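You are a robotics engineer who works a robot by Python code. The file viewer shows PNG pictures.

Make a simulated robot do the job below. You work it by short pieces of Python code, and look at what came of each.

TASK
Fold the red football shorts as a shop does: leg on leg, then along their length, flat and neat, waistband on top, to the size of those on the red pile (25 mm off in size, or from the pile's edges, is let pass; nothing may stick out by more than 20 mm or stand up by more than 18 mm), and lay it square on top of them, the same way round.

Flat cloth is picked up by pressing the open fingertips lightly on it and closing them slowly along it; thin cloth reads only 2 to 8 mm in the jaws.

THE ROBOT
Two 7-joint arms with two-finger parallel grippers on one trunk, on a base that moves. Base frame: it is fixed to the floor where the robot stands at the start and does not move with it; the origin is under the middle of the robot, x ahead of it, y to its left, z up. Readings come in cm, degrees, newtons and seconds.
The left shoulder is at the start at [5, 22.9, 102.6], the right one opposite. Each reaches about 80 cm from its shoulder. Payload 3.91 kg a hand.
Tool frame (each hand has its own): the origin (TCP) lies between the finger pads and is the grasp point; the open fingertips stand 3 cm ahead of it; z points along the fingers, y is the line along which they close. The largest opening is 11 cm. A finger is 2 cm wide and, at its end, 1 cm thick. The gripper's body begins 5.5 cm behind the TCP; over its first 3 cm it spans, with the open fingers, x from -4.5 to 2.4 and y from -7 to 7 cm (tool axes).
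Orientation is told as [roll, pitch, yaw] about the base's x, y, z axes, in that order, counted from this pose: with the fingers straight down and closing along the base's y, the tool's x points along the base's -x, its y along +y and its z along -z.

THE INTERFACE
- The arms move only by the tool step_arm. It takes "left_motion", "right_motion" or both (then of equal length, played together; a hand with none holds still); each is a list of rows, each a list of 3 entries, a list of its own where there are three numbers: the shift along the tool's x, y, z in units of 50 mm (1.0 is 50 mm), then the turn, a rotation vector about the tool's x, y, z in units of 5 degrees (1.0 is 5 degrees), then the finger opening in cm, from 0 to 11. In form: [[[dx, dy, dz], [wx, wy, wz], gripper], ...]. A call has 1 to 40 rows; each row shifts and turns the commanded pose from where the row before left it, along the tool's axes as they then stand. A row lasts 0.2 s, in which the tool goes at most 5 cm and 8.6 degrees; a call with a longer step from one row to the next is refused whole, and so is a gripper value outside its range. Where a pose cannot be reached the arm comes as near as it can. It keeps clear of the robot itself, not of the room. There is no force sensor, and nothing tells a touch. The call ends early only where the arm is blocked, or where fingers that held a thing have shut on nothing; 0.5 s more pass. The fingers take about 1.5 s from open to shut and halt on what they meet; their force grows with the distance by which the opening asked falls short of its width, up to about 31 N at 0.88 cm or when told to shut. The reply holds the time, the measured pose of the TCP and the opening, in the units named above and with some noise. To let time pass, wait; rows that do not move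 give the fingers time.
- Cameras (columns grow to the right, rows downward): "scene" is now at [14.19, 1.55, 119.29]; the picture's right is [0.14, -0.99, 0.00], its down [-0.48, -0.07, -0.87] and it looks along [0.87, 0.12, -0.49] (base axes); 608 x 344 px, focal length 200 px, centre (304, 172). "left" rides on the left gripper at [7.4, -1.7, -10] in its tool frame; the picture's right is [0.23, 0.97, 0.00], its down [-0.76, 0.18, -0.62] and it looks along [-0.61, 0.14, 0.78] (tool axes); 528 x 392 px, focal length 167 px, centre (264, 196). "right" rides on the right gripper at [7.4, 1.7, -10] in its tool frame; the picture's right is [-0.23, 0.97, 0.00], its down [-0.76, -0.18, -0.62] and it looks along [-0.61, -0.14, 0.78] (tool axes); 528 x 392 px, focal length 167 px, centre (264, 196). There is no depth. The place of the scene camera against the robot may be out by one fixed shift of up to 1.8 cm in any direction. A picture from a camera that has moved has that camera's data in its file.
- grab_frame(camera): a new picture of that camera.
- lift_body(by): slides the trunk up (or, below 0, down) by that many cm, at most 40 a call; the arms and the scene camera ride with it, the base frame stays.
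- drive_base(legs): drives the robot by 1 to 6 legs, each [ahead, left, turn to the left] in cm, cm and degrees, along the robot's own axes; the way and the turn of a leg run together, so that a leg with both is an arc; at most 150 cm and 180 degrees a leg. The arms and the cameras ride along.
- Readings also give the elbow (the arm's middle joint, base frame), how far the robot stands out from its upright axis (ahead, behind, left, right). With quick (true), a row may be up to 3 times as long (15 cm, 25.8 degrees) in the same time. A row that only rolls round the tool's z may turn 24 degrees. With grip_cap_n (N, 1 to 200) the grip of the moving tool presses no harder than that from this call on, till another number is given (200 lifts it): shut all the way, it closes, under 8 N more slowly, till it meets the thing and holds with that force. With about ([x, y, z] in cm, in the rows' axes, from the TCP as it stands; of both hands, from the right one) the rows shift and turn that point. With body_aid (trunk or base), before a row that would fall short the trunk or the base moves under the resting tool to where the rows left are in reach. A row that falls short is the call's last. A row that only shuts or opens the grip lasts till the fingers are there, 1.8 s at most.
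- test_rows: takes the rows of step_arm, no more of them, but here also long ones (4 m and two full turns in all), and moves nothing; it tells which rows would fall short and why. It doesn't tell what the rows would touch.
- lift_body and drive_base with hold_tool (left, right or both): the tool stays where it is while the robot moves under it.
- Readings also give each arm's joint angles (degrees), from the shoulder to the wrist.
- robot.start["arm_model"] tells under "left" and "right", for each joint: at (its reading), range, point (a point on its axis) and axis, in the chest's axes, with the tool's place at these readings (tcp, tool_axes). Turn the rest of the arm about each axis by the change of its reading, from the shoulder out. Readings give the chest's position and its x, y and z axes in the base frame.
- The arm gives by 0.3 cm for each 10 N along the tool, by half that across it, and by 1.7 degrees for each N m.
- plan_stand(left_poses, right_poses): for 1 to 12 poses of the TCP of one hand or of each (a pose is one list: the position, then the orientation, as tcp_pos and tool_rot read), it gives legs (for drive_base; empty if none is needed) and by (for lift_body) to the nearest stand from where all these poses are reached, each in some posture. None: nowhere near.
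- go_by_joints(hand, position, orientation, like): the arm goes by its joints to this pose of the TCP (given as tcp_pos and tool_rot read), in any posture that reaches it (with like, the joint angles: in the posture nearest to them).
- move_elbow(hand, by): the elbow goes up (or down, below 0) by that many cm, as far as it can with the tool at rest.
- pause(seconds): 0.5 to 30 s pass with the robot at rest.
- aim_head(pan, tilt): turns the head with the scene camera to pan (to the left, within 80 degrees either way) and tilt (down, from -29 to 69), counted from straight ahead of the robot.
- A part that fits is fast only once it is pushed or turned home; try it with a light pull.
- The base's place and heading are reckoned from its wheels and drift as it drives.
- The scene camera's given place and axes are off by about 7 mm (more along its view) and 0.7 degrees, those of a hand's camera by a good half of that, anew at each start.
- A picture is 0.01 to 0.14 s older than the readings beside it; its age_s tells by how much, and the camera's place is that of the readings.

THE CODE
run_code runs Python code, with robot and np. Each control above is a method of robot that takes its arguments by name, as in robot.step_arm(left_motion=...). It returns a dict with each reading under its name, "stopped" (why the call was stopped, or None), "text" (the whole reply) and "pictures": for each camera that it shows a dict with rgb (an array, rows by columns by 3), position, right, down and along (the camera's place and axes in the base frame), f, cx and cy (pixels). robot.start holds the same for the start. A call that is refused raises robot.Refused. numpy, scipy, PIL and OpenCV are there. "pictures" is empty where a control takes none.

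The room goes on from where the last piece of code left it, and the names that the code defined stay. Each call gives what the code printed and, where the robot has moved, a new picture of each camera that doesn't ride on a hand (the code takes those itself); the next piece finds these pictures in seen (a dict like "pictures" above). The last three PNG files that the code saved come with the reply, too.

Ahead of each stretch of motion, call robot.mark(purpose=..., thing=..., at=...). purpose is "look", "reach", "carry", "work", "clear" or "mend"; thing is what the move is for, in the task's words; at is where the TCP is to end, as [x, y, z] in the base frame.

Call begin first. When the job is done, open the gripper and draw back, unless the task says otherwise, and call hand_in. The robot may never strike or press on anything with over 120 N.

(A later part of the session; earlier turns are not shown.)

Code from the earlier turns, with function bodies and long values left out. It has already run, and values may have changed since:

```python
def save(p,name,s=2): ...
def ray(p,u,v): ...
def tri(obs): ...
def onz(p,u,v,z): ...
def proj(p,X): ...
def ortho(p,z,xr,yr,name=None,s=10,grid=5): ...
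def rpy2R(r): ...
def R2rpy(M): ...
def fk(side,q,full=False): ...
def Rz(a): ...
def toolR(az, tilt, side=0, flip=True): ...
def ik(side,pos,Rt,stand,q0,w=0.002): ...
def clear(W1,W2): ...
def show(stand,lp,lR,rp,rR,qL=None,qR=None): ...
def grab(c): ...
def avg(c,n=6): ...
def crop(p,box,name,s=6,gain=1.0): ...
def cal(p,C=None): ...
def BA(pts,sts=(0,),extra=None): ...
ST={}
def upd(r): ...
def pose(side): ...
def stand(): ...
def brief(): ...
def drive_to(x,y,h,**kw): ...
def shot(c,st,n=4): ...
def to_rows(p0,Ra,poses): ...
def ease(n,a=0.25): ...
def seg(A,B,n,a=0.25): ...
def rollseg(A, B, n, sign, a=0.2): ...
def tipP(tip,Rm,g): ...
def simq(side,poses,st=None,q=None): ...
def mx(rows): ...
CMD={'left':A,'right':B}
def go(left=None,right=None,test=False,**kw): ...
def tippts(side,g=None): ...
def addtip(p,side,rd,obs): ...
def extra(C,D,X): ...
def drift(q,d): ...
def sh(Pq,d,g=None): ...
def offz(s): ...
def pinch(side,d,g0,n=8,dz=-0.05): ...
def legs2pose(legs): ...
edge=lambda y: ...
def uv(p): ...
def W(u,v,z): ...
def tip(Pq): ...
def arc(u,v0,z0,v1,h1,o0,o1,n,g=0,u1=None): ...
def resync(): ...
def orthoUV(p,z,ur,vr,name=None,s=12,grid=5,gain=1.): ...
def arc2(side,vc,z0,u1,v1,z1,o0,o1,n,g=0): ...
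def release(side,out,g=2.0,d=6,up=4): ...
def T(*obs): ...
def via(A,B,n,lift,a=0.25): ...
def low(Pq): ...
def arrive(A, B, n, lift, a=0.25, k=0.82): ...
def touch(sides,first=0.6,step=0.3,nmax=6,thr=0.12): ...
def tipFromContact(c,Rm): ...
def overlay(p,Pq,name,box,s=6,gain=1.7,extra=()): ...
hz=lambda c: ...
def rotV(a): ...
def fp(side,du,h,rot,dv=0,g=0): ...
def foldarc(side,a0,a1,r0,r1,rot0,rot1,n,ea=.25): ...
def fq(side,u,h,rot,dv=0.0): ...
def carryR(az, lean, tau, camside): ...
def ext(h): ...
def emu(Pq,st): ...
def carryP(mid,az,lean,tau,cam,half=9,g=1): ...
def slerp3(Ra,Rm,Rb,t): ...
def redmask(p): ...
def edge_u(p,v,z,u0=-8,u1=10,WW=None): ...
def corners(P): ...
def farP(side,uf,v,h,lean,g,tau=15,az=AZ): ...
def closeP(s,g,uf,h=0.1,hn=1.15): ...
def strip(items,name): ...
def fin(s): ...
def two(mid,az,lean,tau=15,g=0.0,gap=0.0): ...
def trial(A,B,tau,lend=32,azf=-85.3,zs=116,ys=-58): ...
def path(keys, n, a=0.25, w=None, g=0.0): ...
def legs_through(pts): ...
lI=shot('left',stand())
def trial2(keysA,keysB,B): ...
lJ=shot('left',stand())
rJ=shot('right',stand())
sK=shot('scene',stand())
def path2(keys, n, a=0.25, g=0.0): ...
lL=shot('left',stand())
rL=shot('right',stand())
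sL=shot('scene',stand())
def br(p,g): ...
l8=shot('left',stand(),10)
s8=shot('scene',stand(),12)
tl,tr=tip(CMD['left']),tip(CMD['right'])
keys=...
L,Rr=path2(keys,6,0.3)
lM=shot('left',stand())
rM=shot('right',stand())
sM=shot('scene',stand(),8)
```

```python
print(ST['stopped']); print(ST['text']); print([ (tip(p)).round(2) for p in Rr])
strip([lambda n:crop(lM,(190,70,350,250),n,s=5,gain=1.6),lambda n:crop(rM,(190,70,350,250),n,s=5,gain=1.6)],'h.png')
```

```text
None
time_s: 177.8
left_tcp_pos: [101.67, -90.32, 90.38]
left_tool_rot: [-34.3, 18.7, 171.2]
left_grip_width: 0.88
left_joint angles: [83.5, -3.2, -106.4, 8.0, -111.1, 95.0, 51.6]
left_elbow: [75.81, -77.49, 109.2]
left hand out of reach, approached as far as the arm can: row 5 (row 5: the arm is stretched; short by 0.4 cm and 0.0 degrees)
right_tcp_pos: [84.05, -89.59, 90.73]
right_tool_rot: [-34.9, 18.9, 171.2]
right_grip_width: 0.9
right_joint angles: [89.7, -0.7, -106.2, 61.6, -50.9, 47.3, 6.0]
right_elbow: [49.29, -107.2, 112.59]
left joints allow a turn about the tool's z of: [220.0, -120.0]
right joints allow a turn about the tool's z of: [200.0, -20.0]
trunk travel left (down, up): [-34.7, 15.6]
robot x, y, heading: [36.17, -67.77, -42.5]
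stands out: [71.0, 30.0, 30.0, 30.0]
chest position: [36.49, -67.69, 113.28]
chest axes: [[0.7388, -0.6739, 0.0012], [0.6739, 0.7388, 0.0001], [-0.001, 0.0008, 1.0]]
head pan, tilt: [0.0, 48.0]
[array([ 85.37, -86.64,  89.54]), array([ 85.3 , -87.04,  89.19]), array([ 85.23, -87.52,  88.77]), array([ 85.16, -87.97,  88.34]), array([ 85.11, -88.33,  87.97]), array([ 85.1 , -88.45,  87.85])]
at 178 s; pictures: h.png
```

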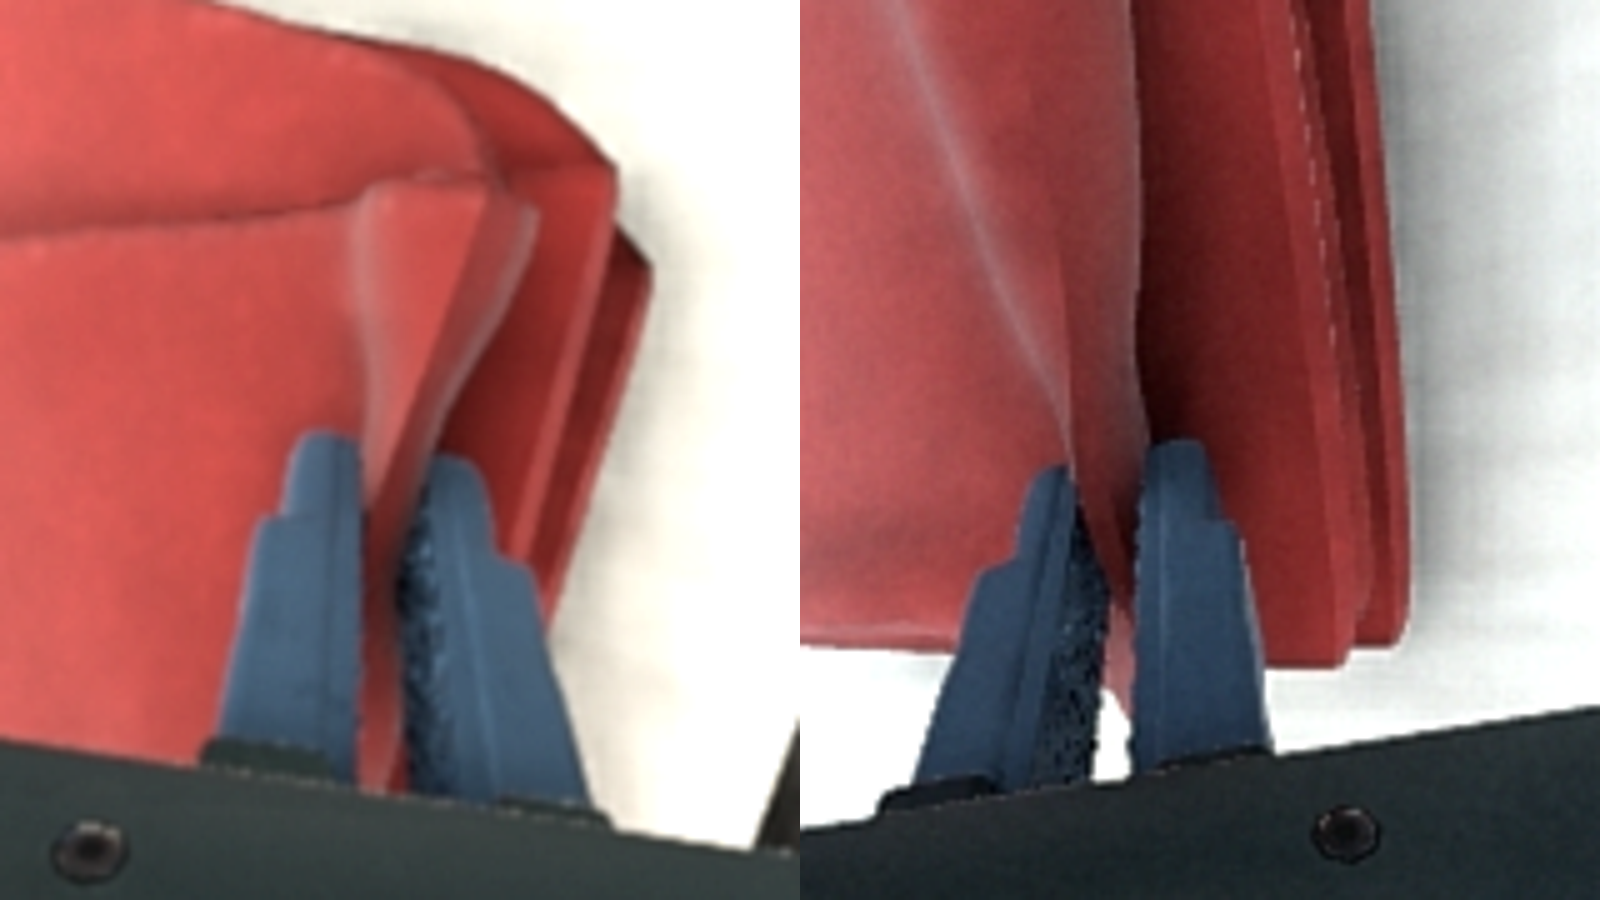

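```python
resync()
PZ={'left':86.0,'right':86.4}; AF=-86.3
Ud=Rz(AF)@[1,0,0]; Vd=Rz(AF)@[0,1,0]
def nearP(side,p,h,lean,g,tau=22,az=AF,gc=None):
    R=carryR(az,lean,tau,1); c=corners((np.zeros(3),R,g))[-1]
    q=np.array([p[0],p[1],0.])-c[:2].mean(0); q[2]=PZ[side]+h-c[:,2].min()
    return (q,R,g if gc is None else gc)
N0={}
for s in PZ:
    c=corners((CMD[s][0],CMD[s][1],0.88))[-1]; N0[s]=c[:2].mean(0); print(s,N0[s].round(2),c[:,2].min()-PZ[s])
plan=[(0.2,1.75,30,0.88,0),(0.45,1.6,27,0.88,0),(0.55,1.55,25,1.4,None),(0.55,1.55,23.5,2.2,None),(0.65,1.55,22,3.0,None),(0.95,1.5,20,3.8,None),(1.4,1.42,17.5,4,None),(1.8,1.33,15,4,None),(2.1,1.25,12.5,4,None),(2.2,1.15,11,4,None)]
rows={s:[nearP(s,N0[s]+d*Ud,h,l,g,gc=gc) for d,h,l,g,gc in plan] for s in PZ}
go(left=rows['left'],right=rows['right'],test=True)
for s in PZ: print([ (round(corners(P)[1][:2,1].mean(),1), round(corners((P[0],P[1],max(P[2],0.88)))[1][:,2].min()-PZ[s],2)) for P in rows[s]])
```

```text
left [102.69 -88.4   88.27] 1.946782797235528
right [ 85.07 -87.65  88.64] 1.9164530234158548
every row is in reach [(np.float64(0.6), np.float64(3.0)), (np.float64(0.6), np.float64(3.0))]
[(np.float64(-89.0), np.float64(0.81)), (np.float64(-89.2), np.float64(0.75)), (np.float64(-90.2), np.float64(0.54)), (np.float64(-91.0), np.float64(0.27)), (np.float64(-91.8), np.float64(0.05)), (np.float64(-92.9), np.float64(-0.14)), (np.float64(-93.6), np.float64(-0.08)), (np.float64(-94.1), np.float64(0.04)), (np.float64(-94.4), np.float64(0.17)), (np.float64(-94.5), np.float64(0.2))]
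[(np.float64(-88.2), np.float64(0.81)), (np.float64(-88.5), np.float64(0.75)), (np.float64(-89.5), np.float64(0.54)), (np.float64(-90.2), np.float64(0.27)), (np.float64(-91.1), np.float64(0.05)), (np.float64(-92.2), np.float64(-0.14)), (np.float64(-92.9), np.float64(-0.08)), (np.float64(-93.3), np.float64(0.04)), (np.float64(-93.6), np.float64(0.17)), (np.float64(-93.8), np.float64(0.2))]
at 178 s; pictures: scene
```

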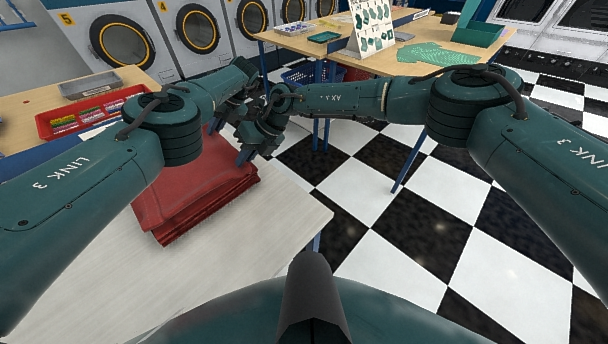

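```python
robot.mark(purpose='work',thing='fold of the red football shorts (lay it flat on the pile)',at=[float(x) for x in rows['right'][-1][0]])
go(left=rows['left'],right=rows['right']); print(offz('left'),offz('right')); brief()
lN=shot('left',stand()); rN=shot('right',stand()); sN=shot('scene',stand(),8)
crop(sN,(110,90,290,270),'s.png',s=7,gain=1.5)
save(lN,'l.png'); save(rN,'r.png')
```

```text
left off [-0.09  0.03  0.06] [0.1 0.2 0.5] grip 3.88 tip [102.85 -92.52  87.2 ]
right off [ 0.03 -0.02  0.3 ] [-0.2  0.1  0.3] grip 3.94 tip [ 85.37 -91.82  87.84]
0.06344734846767608 0.30344734846765675
left [101.78, -93.13, 89.93] [-11.9, 21.4, 179.8] grip 3.88 q [87.1, 14.8, -99.2, 40.8, -108.4, 85.4, 73.0] elb [82.19, -70.29, 111.39]
right [84.29, -92.42, 90.57] [-11.6, 21.5, 179.7] grip 3.94 q [100.1, -5.8, -118.0, 64.8, -62.7, 45.1, 17.0] elb [50.49, -104.9, 117.78]
base [36.17, -67.77, -42.5] chest [36.45, -67.64, 113.32] t 180.1 stopped None
at 180 s; pictures: scene, s.png, l.png, r.png
```

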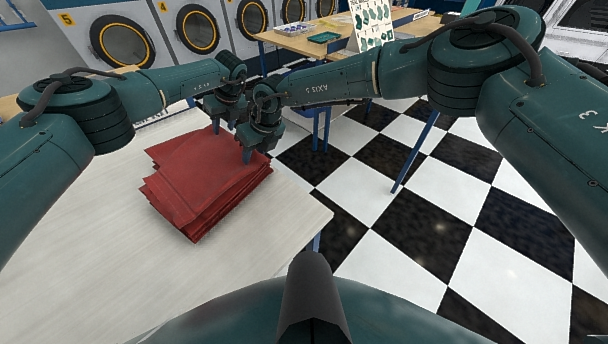

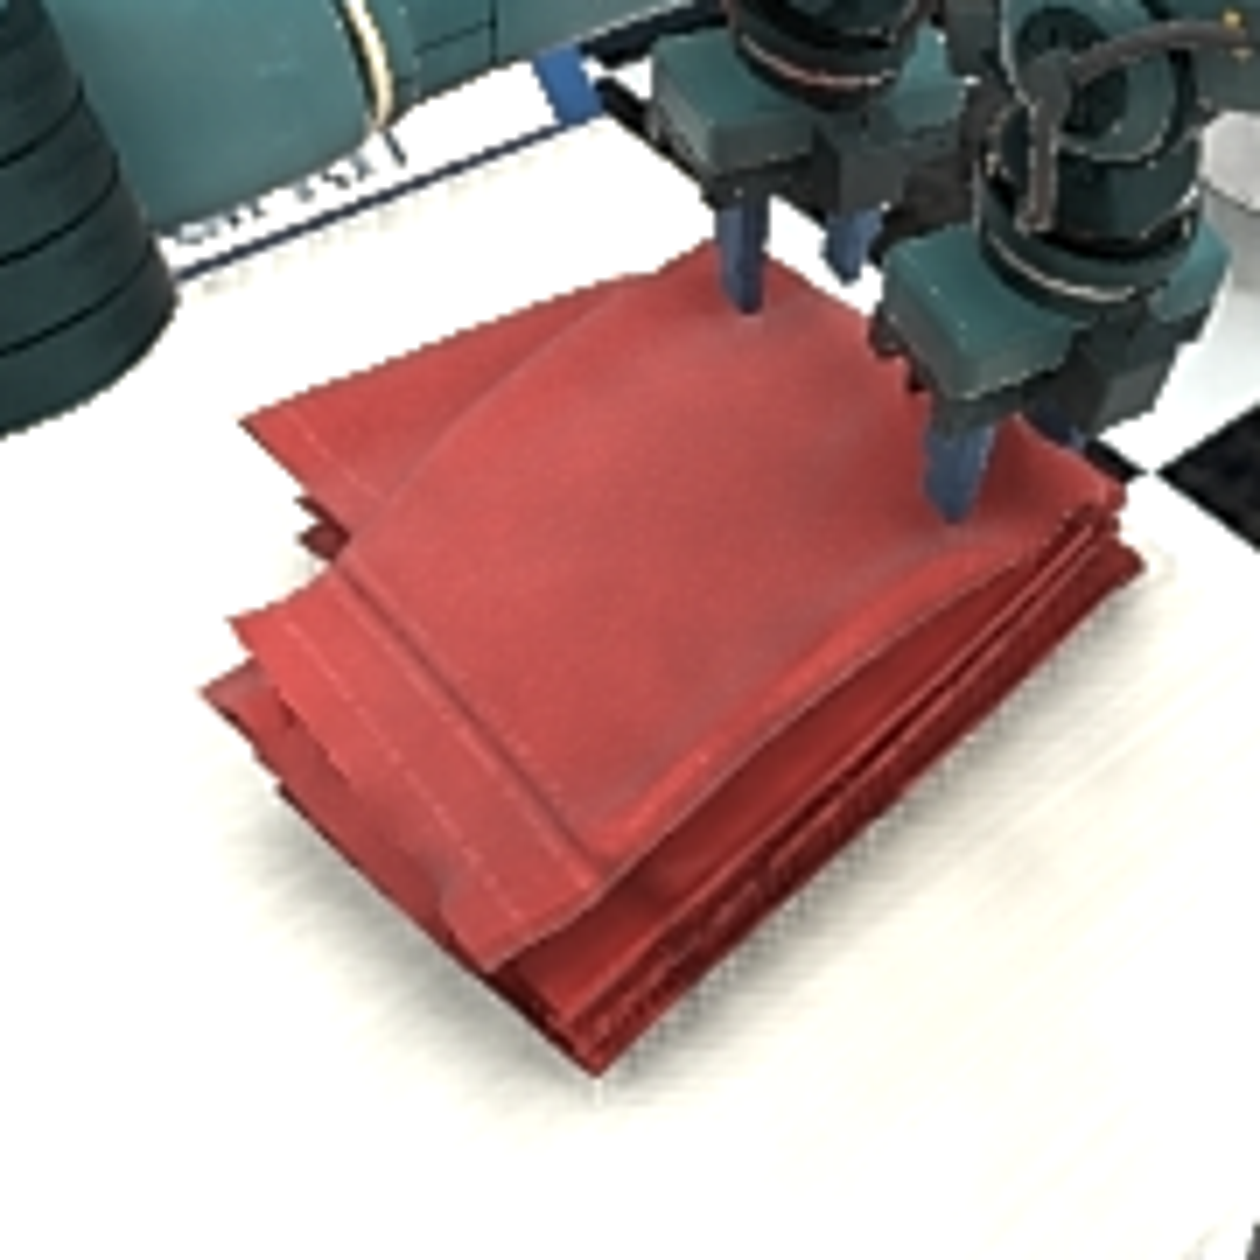

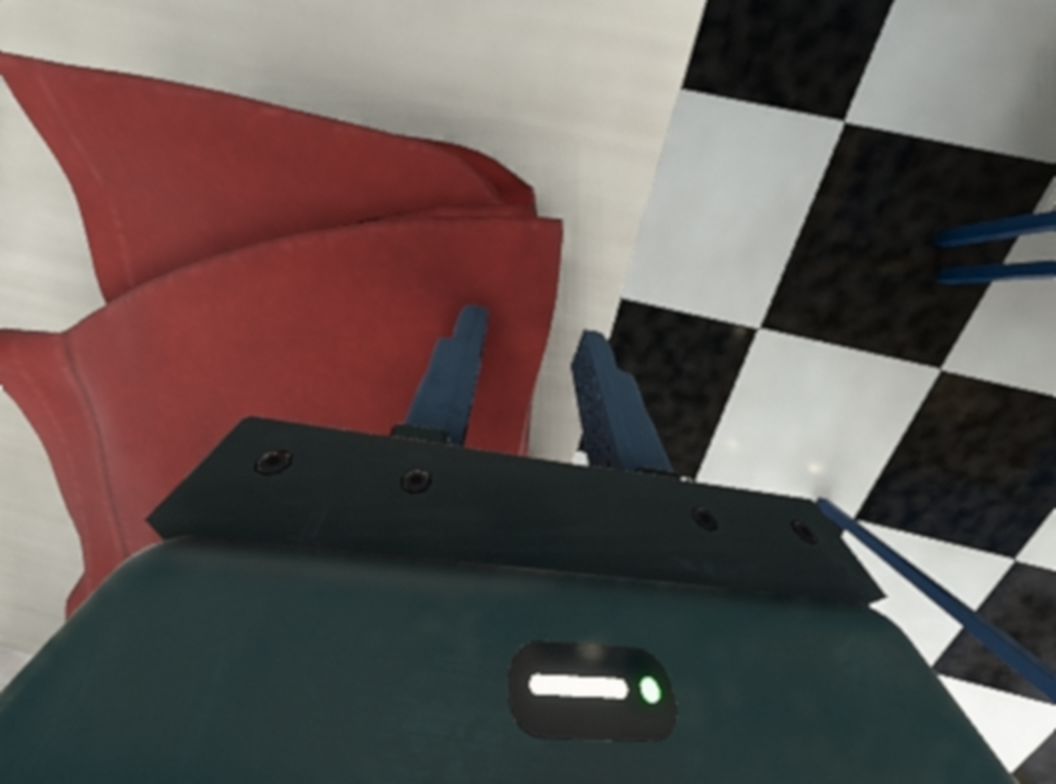

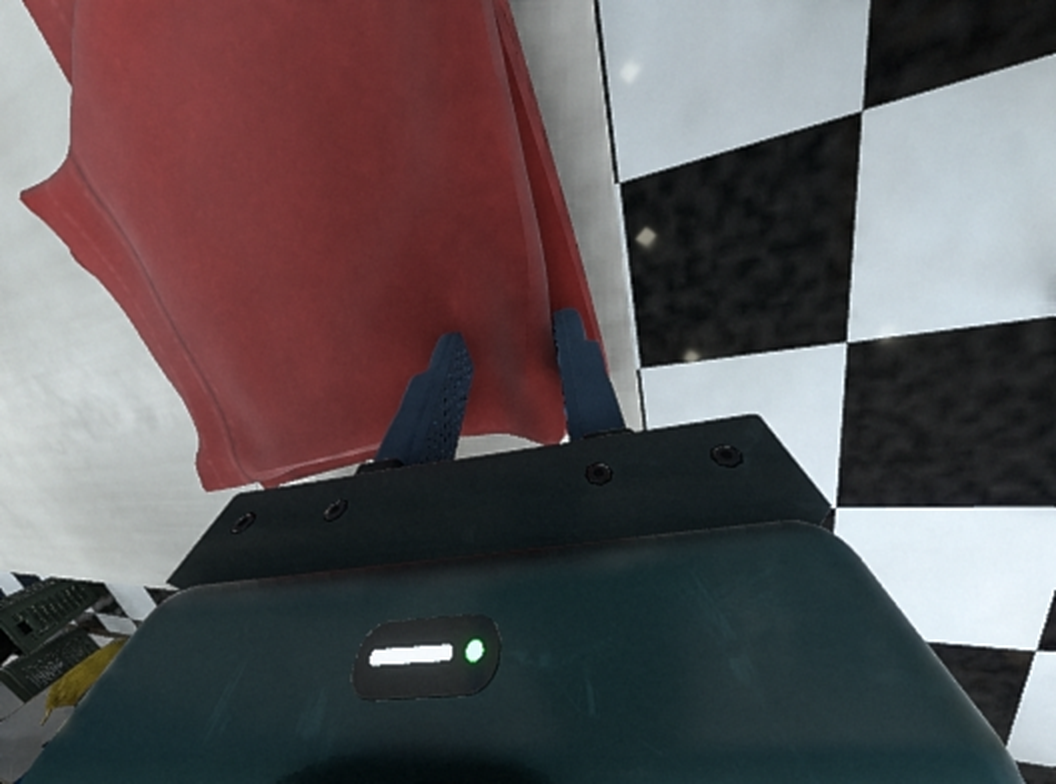

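```python
strip([lambda n:ortho(br(sN,1.5),86.1,(70,115),(-102,-57),n,s=17),lambda n:ortho(br(sK,1.5),86.1,(70,115),(-102,-57),n,s=17)],'o.png')
strip([lambda n:ortho(br(lN,1.5),86.5,(70,115),(-102,-57),n,s=17),lambda n:ortho(br(rN,1.5),86.9,(70,115),(-102,-57),n,s=17)],'o2.png')
for nm,(u,v) in dict(botNL=(597,1075),botNR=(1143,567),topNL=(565,1018)).items():
    print(nm,onz(cal(sN),110+u/7,90+v/7,82.3 if nm[0]=='b' else 86.1).round(1))
for nm,(u,v) in dict(botNL=(377,1100),botNR=(1055,628),topNL=(337,1045)).items():
    print('before',nm,onz(cal(sM),110+u/7,90+v/7,82.3 if nm[0]=='b' else 86.1).round(1))
for s in PZ: print(s,{k:np.round(c,2).tolist() for k,c in corners((*pose(s)[:2],3.9)).items()})
```

```text
botNL [ 75.5 -70.2  82.3]
botNR [ 81.5 -96.3  82.3]
topNL [ 75.3 -70.7  86.1]
before botNL [ 79.4 -64.8  82.3]
before botNR [ 81.2 -91.6  82.3]
before topNL [ 79.  -65.4  86.1]
left {-1: [[101.78, -90.6, 87.21], [103.64, -90.61, 87.94], [101.71, -89.62, 87.4], [103.57, -89.63, 88.13]], 1: [[102.06, -94.42, 86.46], [103.92, -94.43, 87.19], [102.13, -95.4, 86.27], [104.0, -95.41, 87.0]]}
right {-1: [[84.31, -89.91, 87.83], [86.17, -89.92, 88.57], [84.24, -88.93, 88.02], [86.1, -88.94, 88.75]], 1: [[84.57, -93.73, 87.1], [86.43, -93.74, 87.84], [84.64, -94.71, 86.92], [86.5, -94.72, 87.65]]}
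at 180 s; pictures: o.png, o2.png
```

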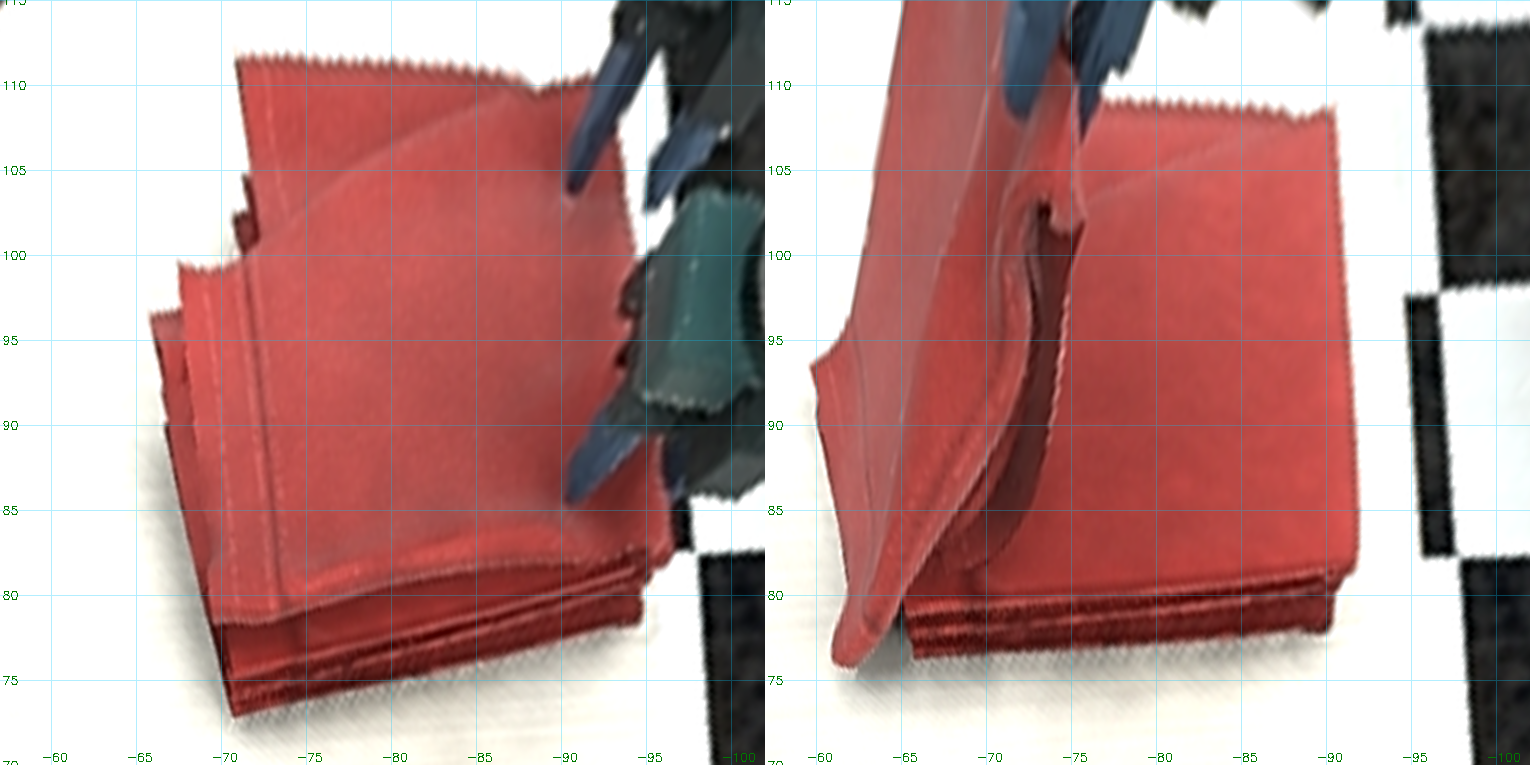

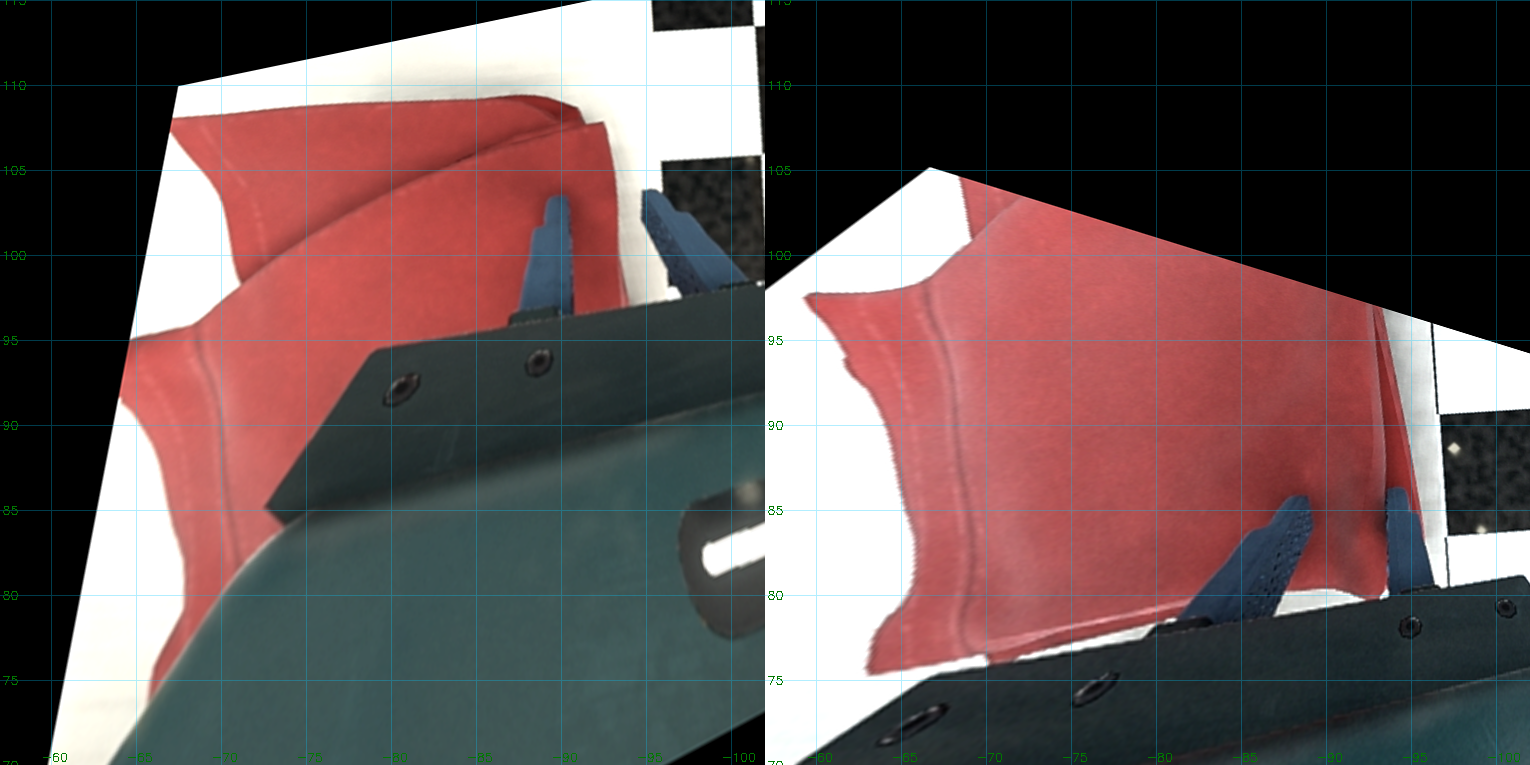

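```python
PZ={'left':86.3,'right':86.9}
def cornerP(k,i,p,lean,g,tau=22,az=AF):
    R=carryR(az,lean,tau,1); c=corners((np.zeros(3),R,g))[k][i]
    return (np.array(p,float)-c,R,g)
cR=corners(CMD['right'])[1]; iR=int(np.argmin(cR[:,2])); C0=cR[iR].copy(); print(iR,C0)
def backR(t):
    g=4-1.6*t; lean=np.degrees(np.arcsin(0.9/((g+1)*0.927)))
    return cornerP(1,iR,C0+np.array([-0.3,4.1,0])*t-[0,0,0.03],lean,g)
L0=CMD['left']
def backL(t): return sh(L0,np.array([-0.1,2.1,0])*t-np.array([0,0,0.05]))
ts=ease(6,0.3)*0.55
Lr=[backL(t) for t in ts]; Rr=[backR(t) for t in ts]
go(left=Lr,right=Rr,test=True)
robot.mark(purpose='mend',thing='red pile (slide it back to its place)',at=[float(x) for x in backR(1)[0]])
go(left=Lr,right=Rr); print(offz('left'),offz('right'))
lO=shot('left',stand()); rO=shot('right',stand()); sO=shot('scene',stand(),8)
crop(sO,(110,90,290,270),'s.png',s=7,gain=1.5)
strip([lambda n:ortho(br(sO,1.5),86.1,(70,115),(-102,-57),n,s=17),lambda n:ortho(br(sK,1.5),86.1,(70,115),(-102,-57),n,s=17)],'o.png')
strip([lambda n:ortho(br(lO,1.5),86.5,(70,115),(-102,-57),n,s=17),lambda n:ortho(br(rO,1.5),86.9,(70,115),(-102,-57),n,s=17)],'o2.png')
```

```text
2 [ 84.60365689 -94.72842484  86.59595502]
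every row is in reach [(np.float64(0.3), np.float64(0.0)), (np.float64(0.4), np.float64(0.6))]
left off [-0.16 -0.35  0.14] [-0.5  0.1  0.1] grip 4.06 tip [102.74 -91.77  87.22]
right off [ 0.04 -1.07  0.34] [-1.5 -0.2 -0.4] grip 3.16 tip [ 85.26 -91.17  87.86]
0.14344734846766016 0.34350841494153883
at 182 s; pictures: scene, s.png, o.png, o2.png
```

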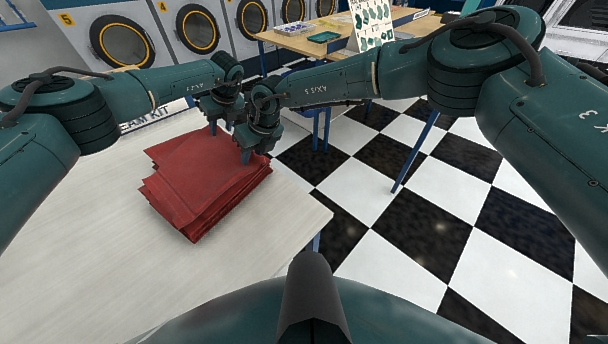

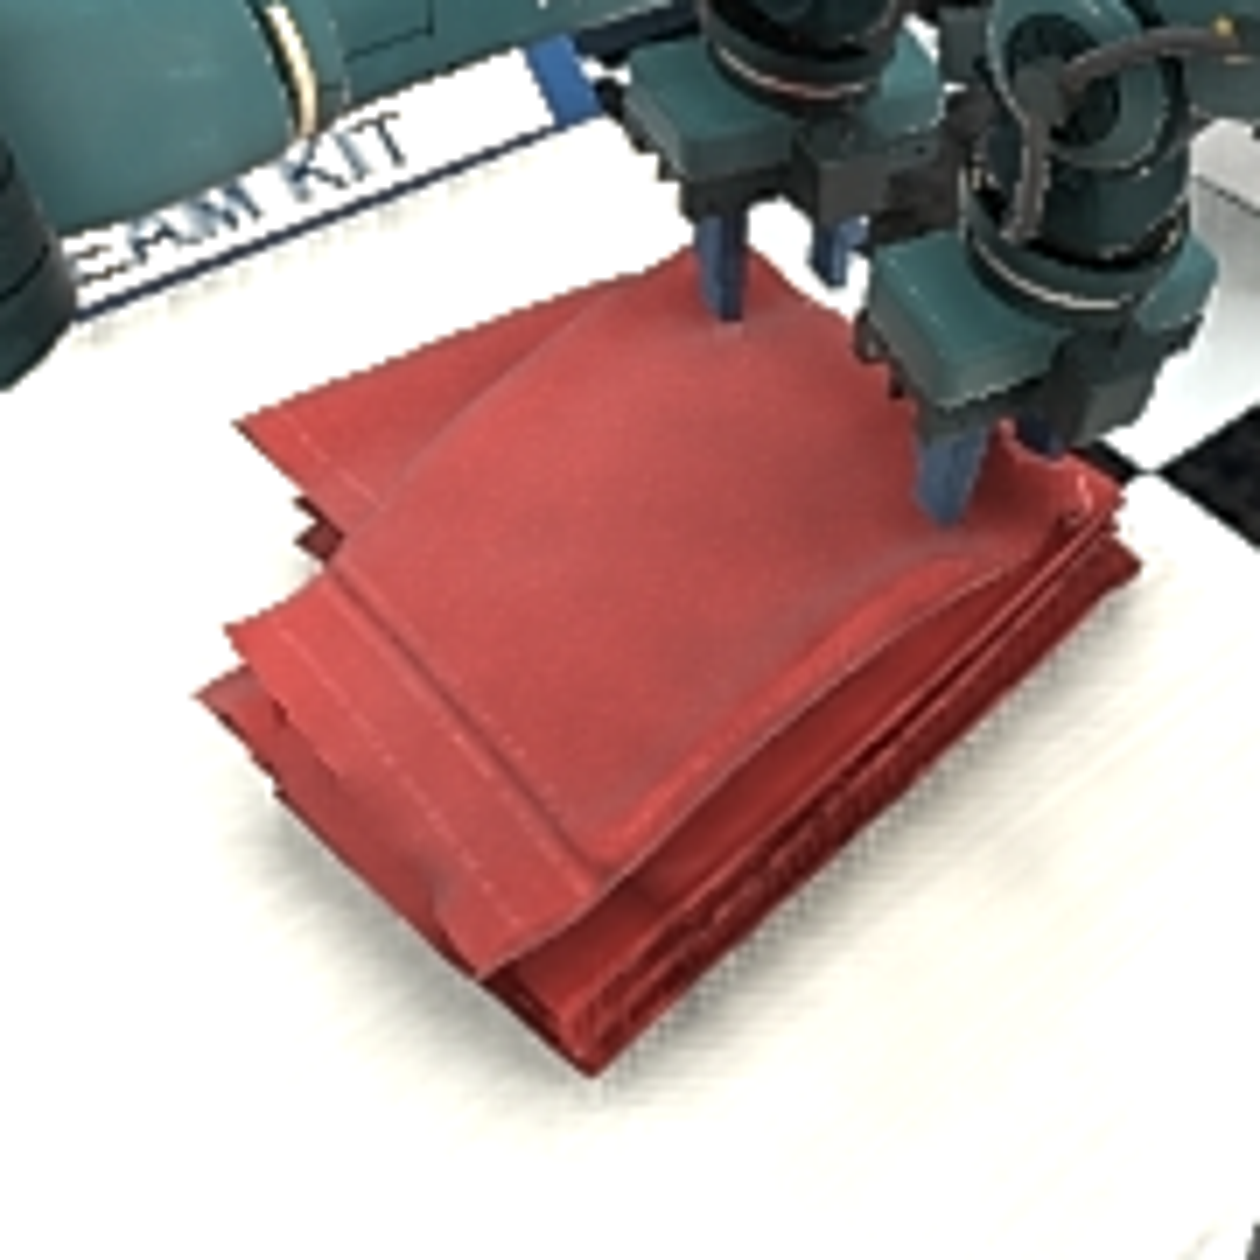

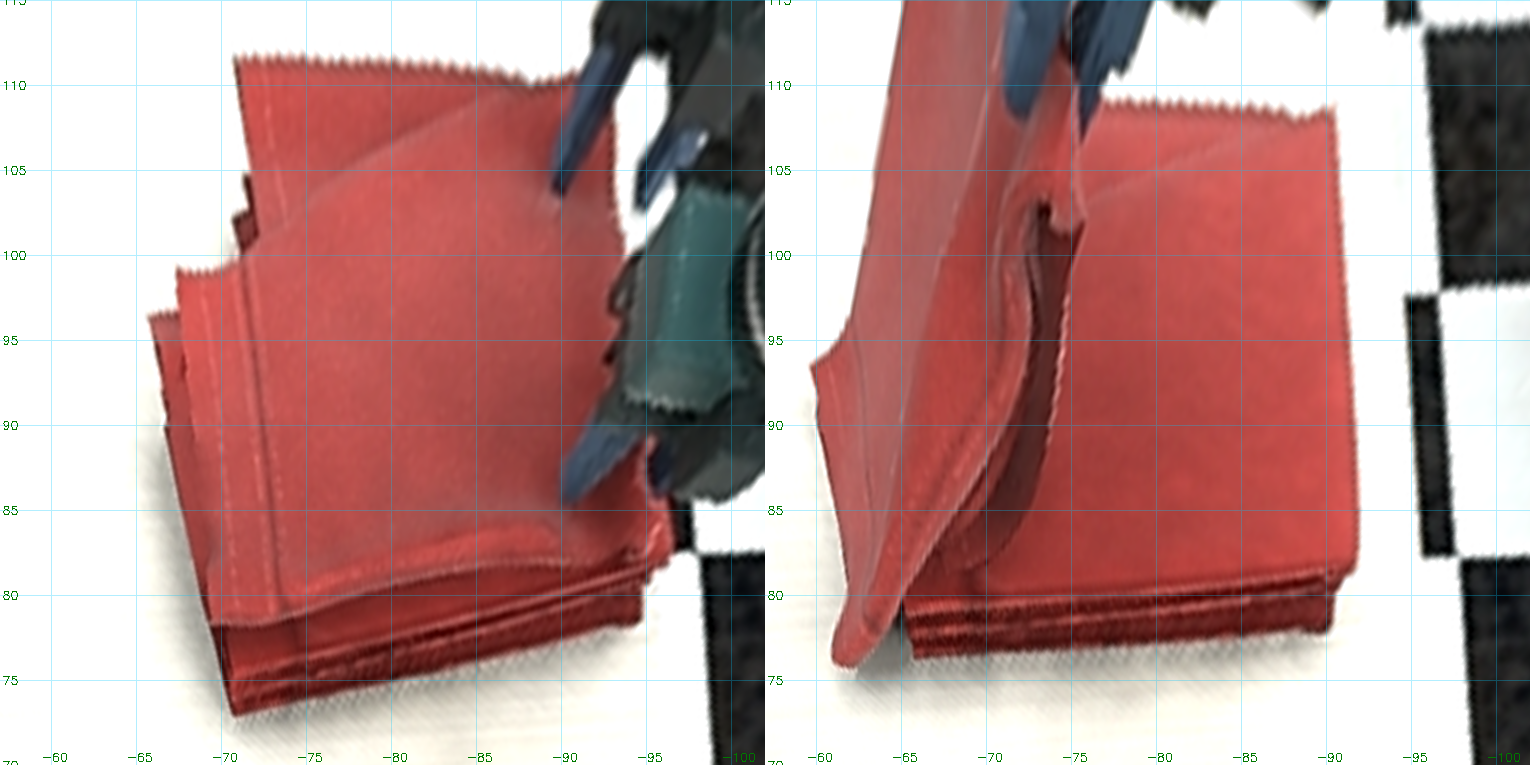

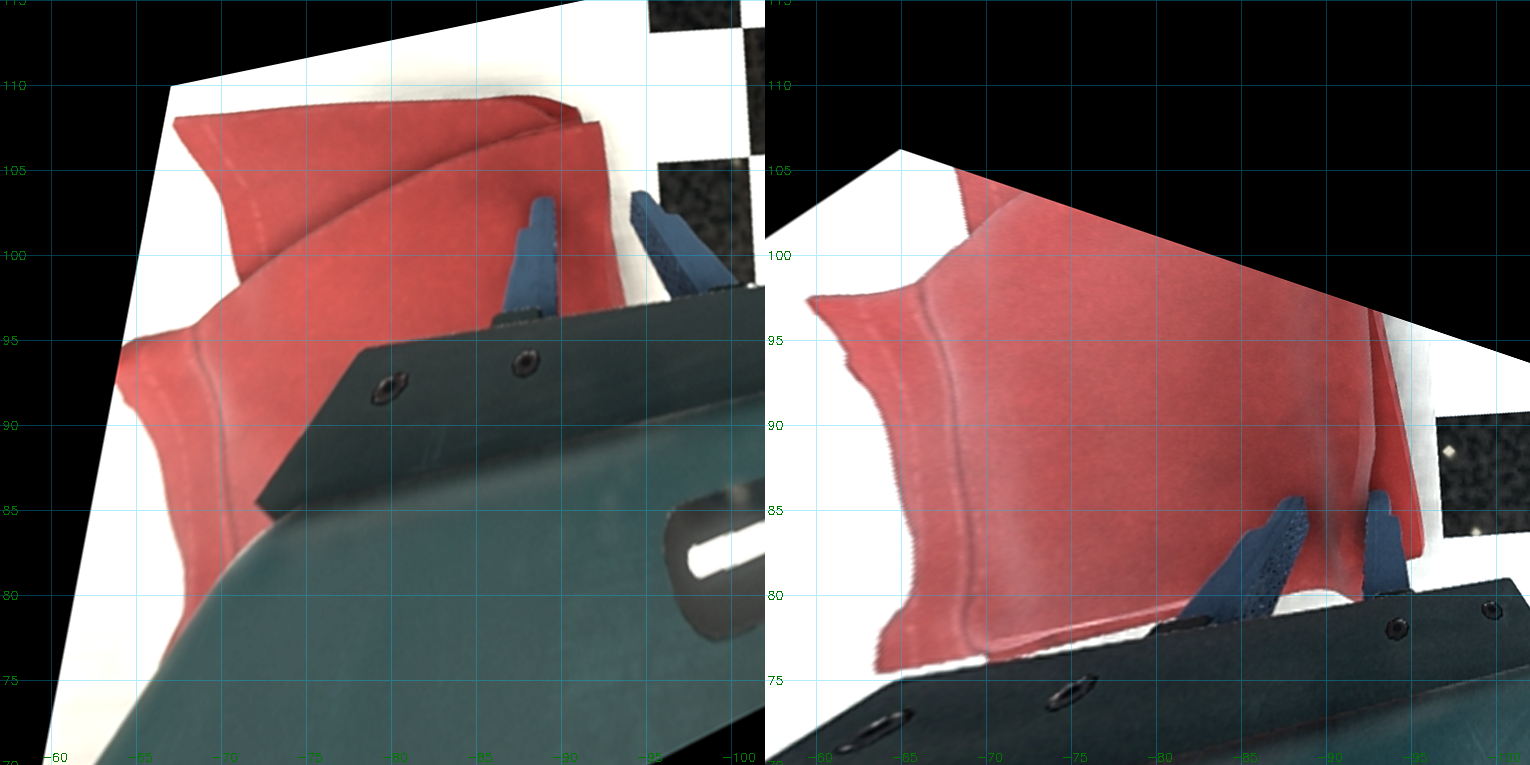

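```python
cA=corners((*pose('right')[:2],3.16))[-1]; iN=int(np.argmin(cA[:,2])); NR0=cA[iN].copy(); print(iN,NR0)
cL=corners((*pose('left')[:2],4.06))[-1]; NL0=cL[iN].copy(); print(NL0)
NR0[2]=87.68; NL0[2]=87.08
ph1=[(11,3.3),(8.5,3.9),(7,4.6),(6,5.4),(5.5,6.2),(5.5,7.0),(8,7.4),(12,7.4),(16.5,7.4),(20,7.4)]
Rr=[cornerP(-1,iN,NR0,l,g) for l,g in ph1]
Lr=[cornerP(-1,iN,NL0,11,4.0)]*len(ph1)
def pushR(dy,dz,p):
    g=np.hypot(dy,dz/0.927); return cornerP(-1,iN,p,np.degrees(np.arctan2(dz/0.927,dy)),g)
ph2=[pushR(6.95-3.0*t,2.35-0.25*t,NR0+np.array([0,0.2*t,0])) for t in ease(8,0.25)]
print([(round(P[2],2)) for P in ph2]); print([corners(P)[1][0].round(2) for P in Rr[-4:]+ph2[-1:]])
go(left=Lr+[Lr[-1]]*8,right=Rr+ph2,test=True)
```

```text
0 [ 84.24341217 -89.60680543  87.82449996]
[101.67998945 -89.77159053  87.22644828]
[np.float64(7.28), np.float64(6.91), np.float64(6.43), np.float64(5.96), np.float64(5.48), np.float64(5.01), np.float64(4.67), np.float64(4.55)]
[array([ 84.72, -96.92,  86.65]), array([ 84.71, -96.83,  86.14]), array([ 84.7 , -96.69,  85.58]), array([ 84.69, -96.55,  85.15]), array([ 84.5 , -93.35,  85.41])]
every row is in reach [(np.float64(0.4), np.float64(0.0)), (np.float64(1.1), np.float64(4.5))]
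at 182 s; pictures: scene
```

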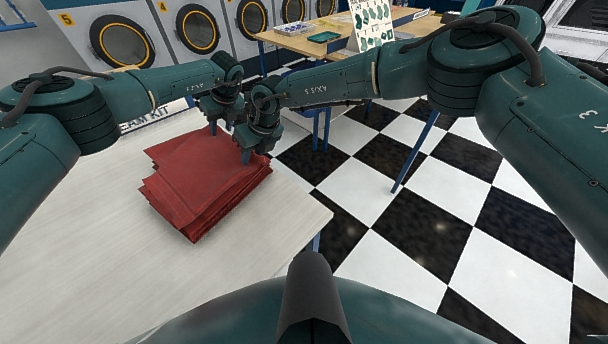

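```python
go(left=Lr,right=Rr); print(offz('left'),offz('right'))
def look(tag,ref=None):
    l=shot('left',stand()); r=shot('right',stand()); s=shot('scene',stand(),8)
    globals().update({'l'+tag:l,'r'+tag:r,'s'+tag:s})
    crop(s,(110,90,290,270),'s.png',s=7,gain=1.5)
    strip([lambda n:ortho(br(s,1.5),86.1,(70,115),(-102,-57),n,s=17),lambda n:ortho(br(ref or sK,1.5),86.1,(70,115),(-102,-57),n,s=17)],'o.png')
    strip([lambda n:ortho(br(l,1.5),86.5,(70,115),(-102,-57),n,s=17),lambda n:ortho(br(r,1.5),86.9,(70,115),(-102,-57),n,s=17)],'o2.png')
look('P')
```

```text
left off [-0.02 -0.13  0.19] [-0.3 -0.1  0.2] grip 4.08 tip [102.72 -91.88  87.26]
right off [ 0.02 -0.22  0.22] [-0.1  0.   0.1] grip 7.48 tip [ 85.42 -93.37  86.98]
0.19344734846767153 0.21965600002954488
at 184 s; pictures: scene, s.png, o.png, o2.png
```

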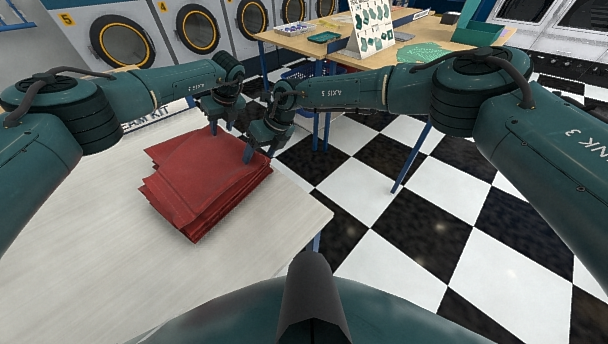

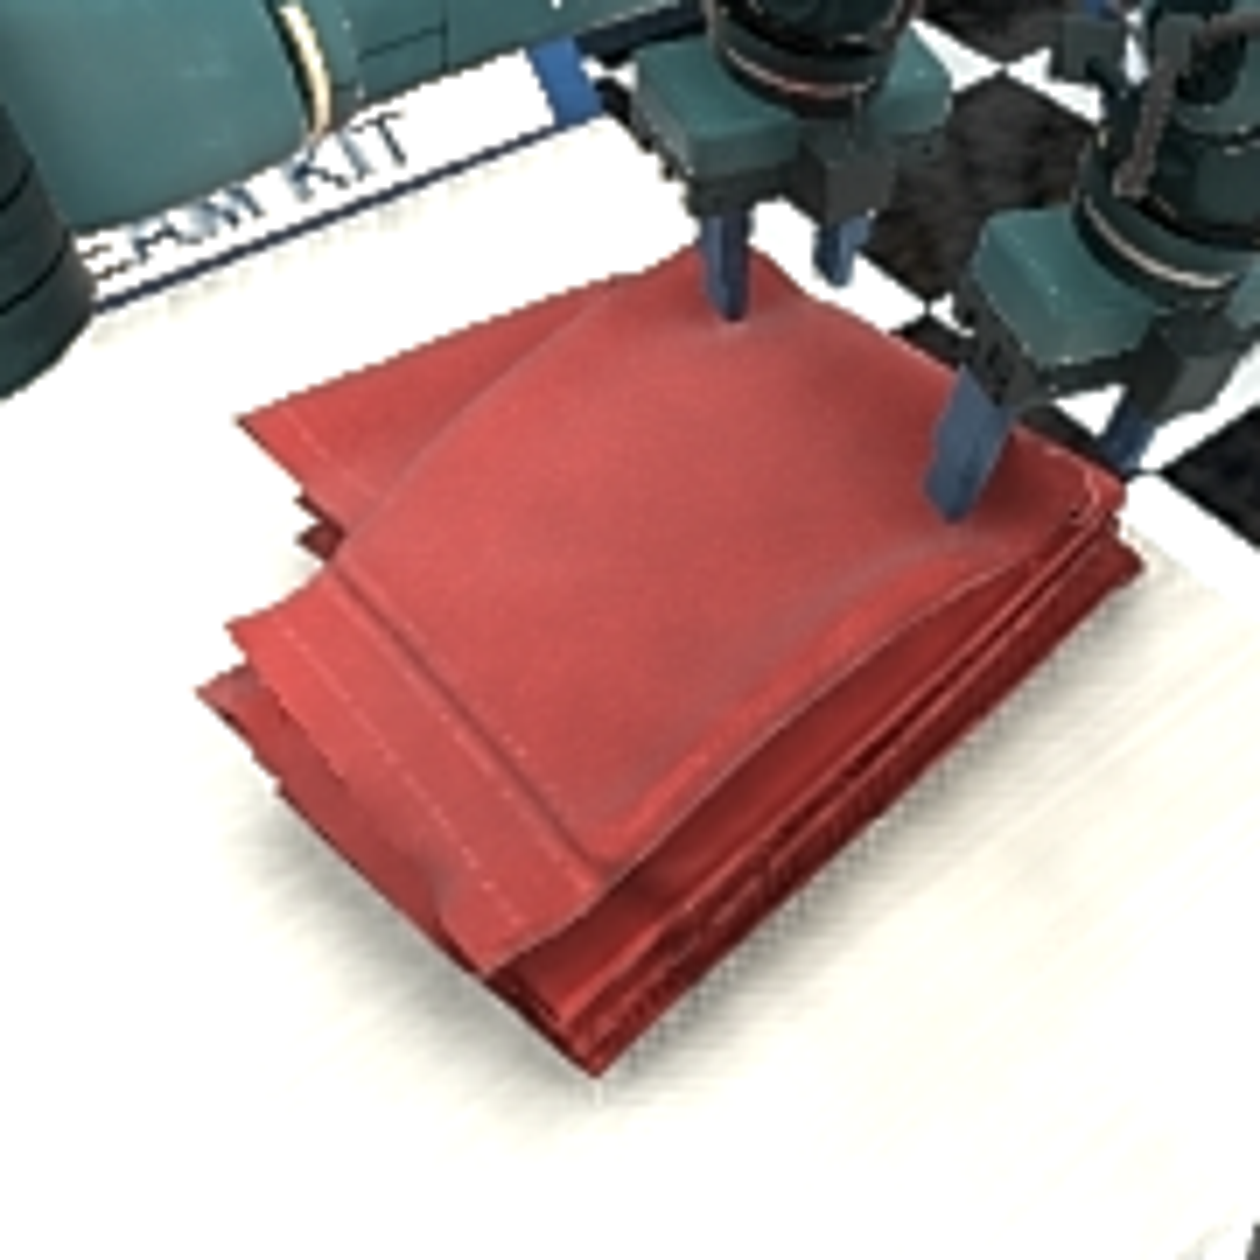

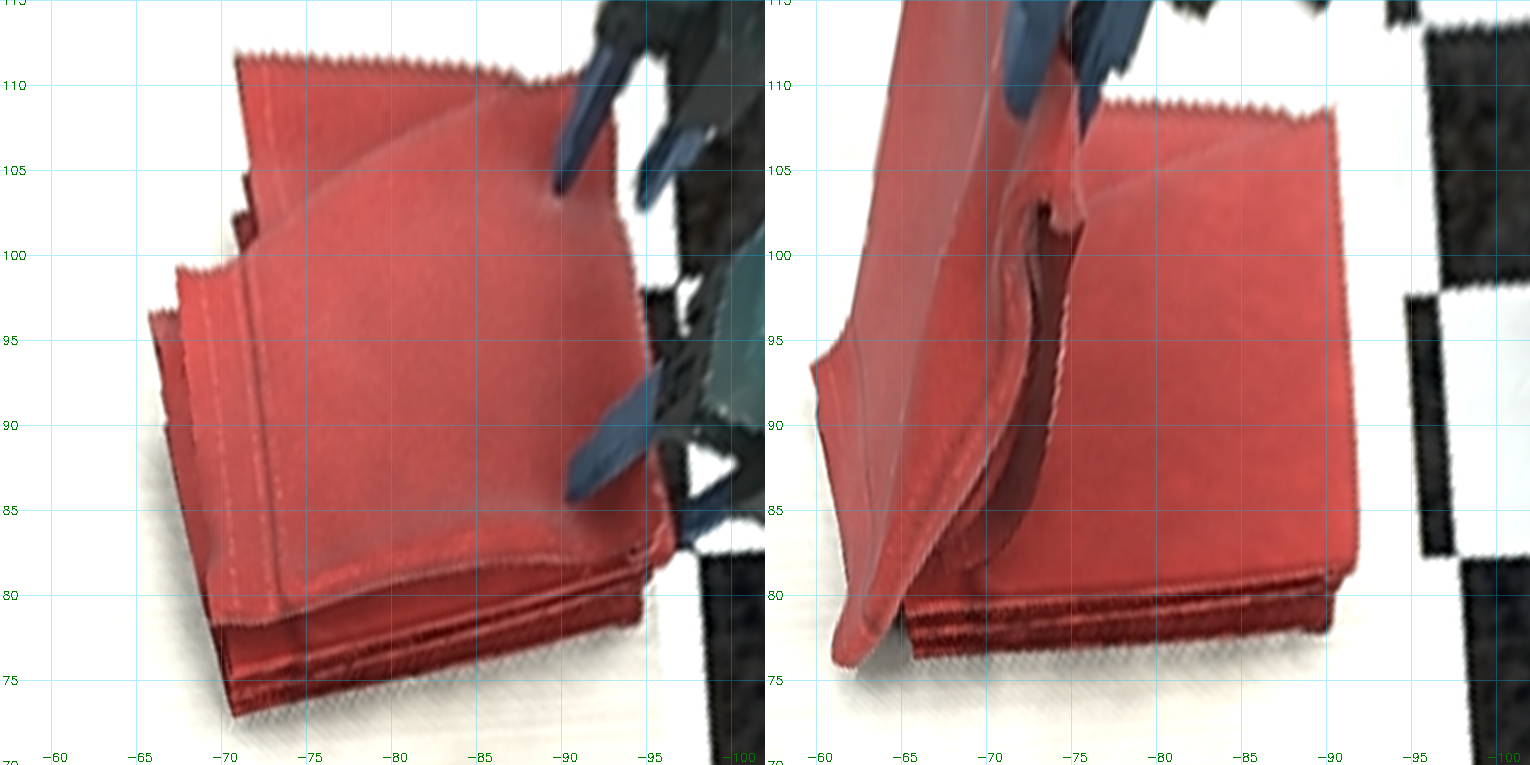

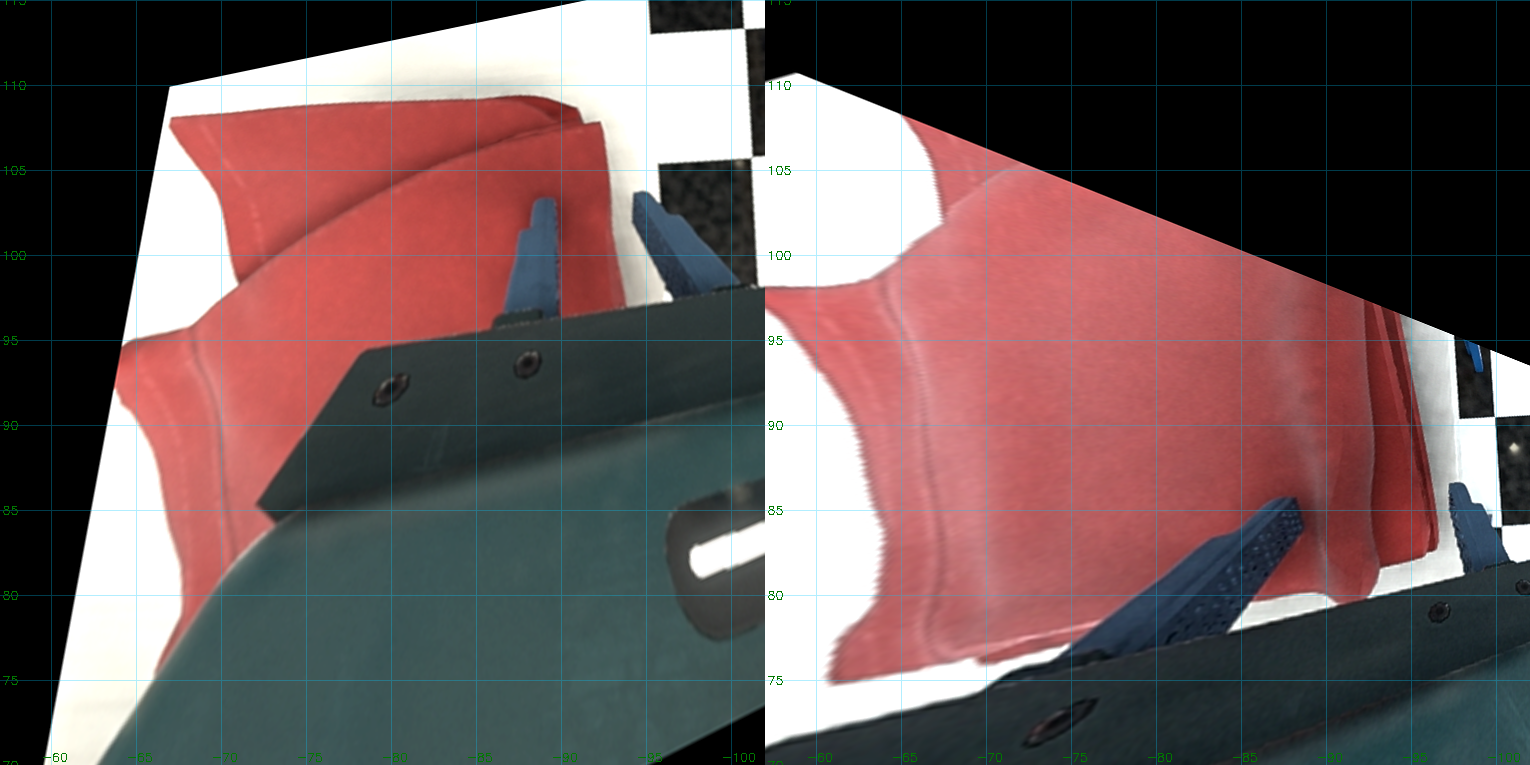

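```python
Lr2=[cornerP(-1,iN,NL0+np.array([0,0.5*t,0.04*t]),11,4.0) for t in ease(8,0.25)]
ph2=[pushR(6.95-3.0*t,2.35-0.25*t,NR0+np.array([0,0.2*t,0.05*t])) for t in ease(8,0.25)]
go(left=Lr2,right=ph2); print(offz('left'),offz('right'))
look('Q')
```

```text
left off [-0.02 -0.21  0.15] [-0.1 -0.2  0.2] grip 4.1 tip [102.73 -91.45  87.26]
right off [-0.18 -1.05  0.24] [-1.1  0.5 -0.6] grip 4.84 tip [ 85.13 -92.62  87.13]
0.15344734846766528 0.24483387231940412
at 187 s; pictures: scene, s.png, o.png, o2.png
```

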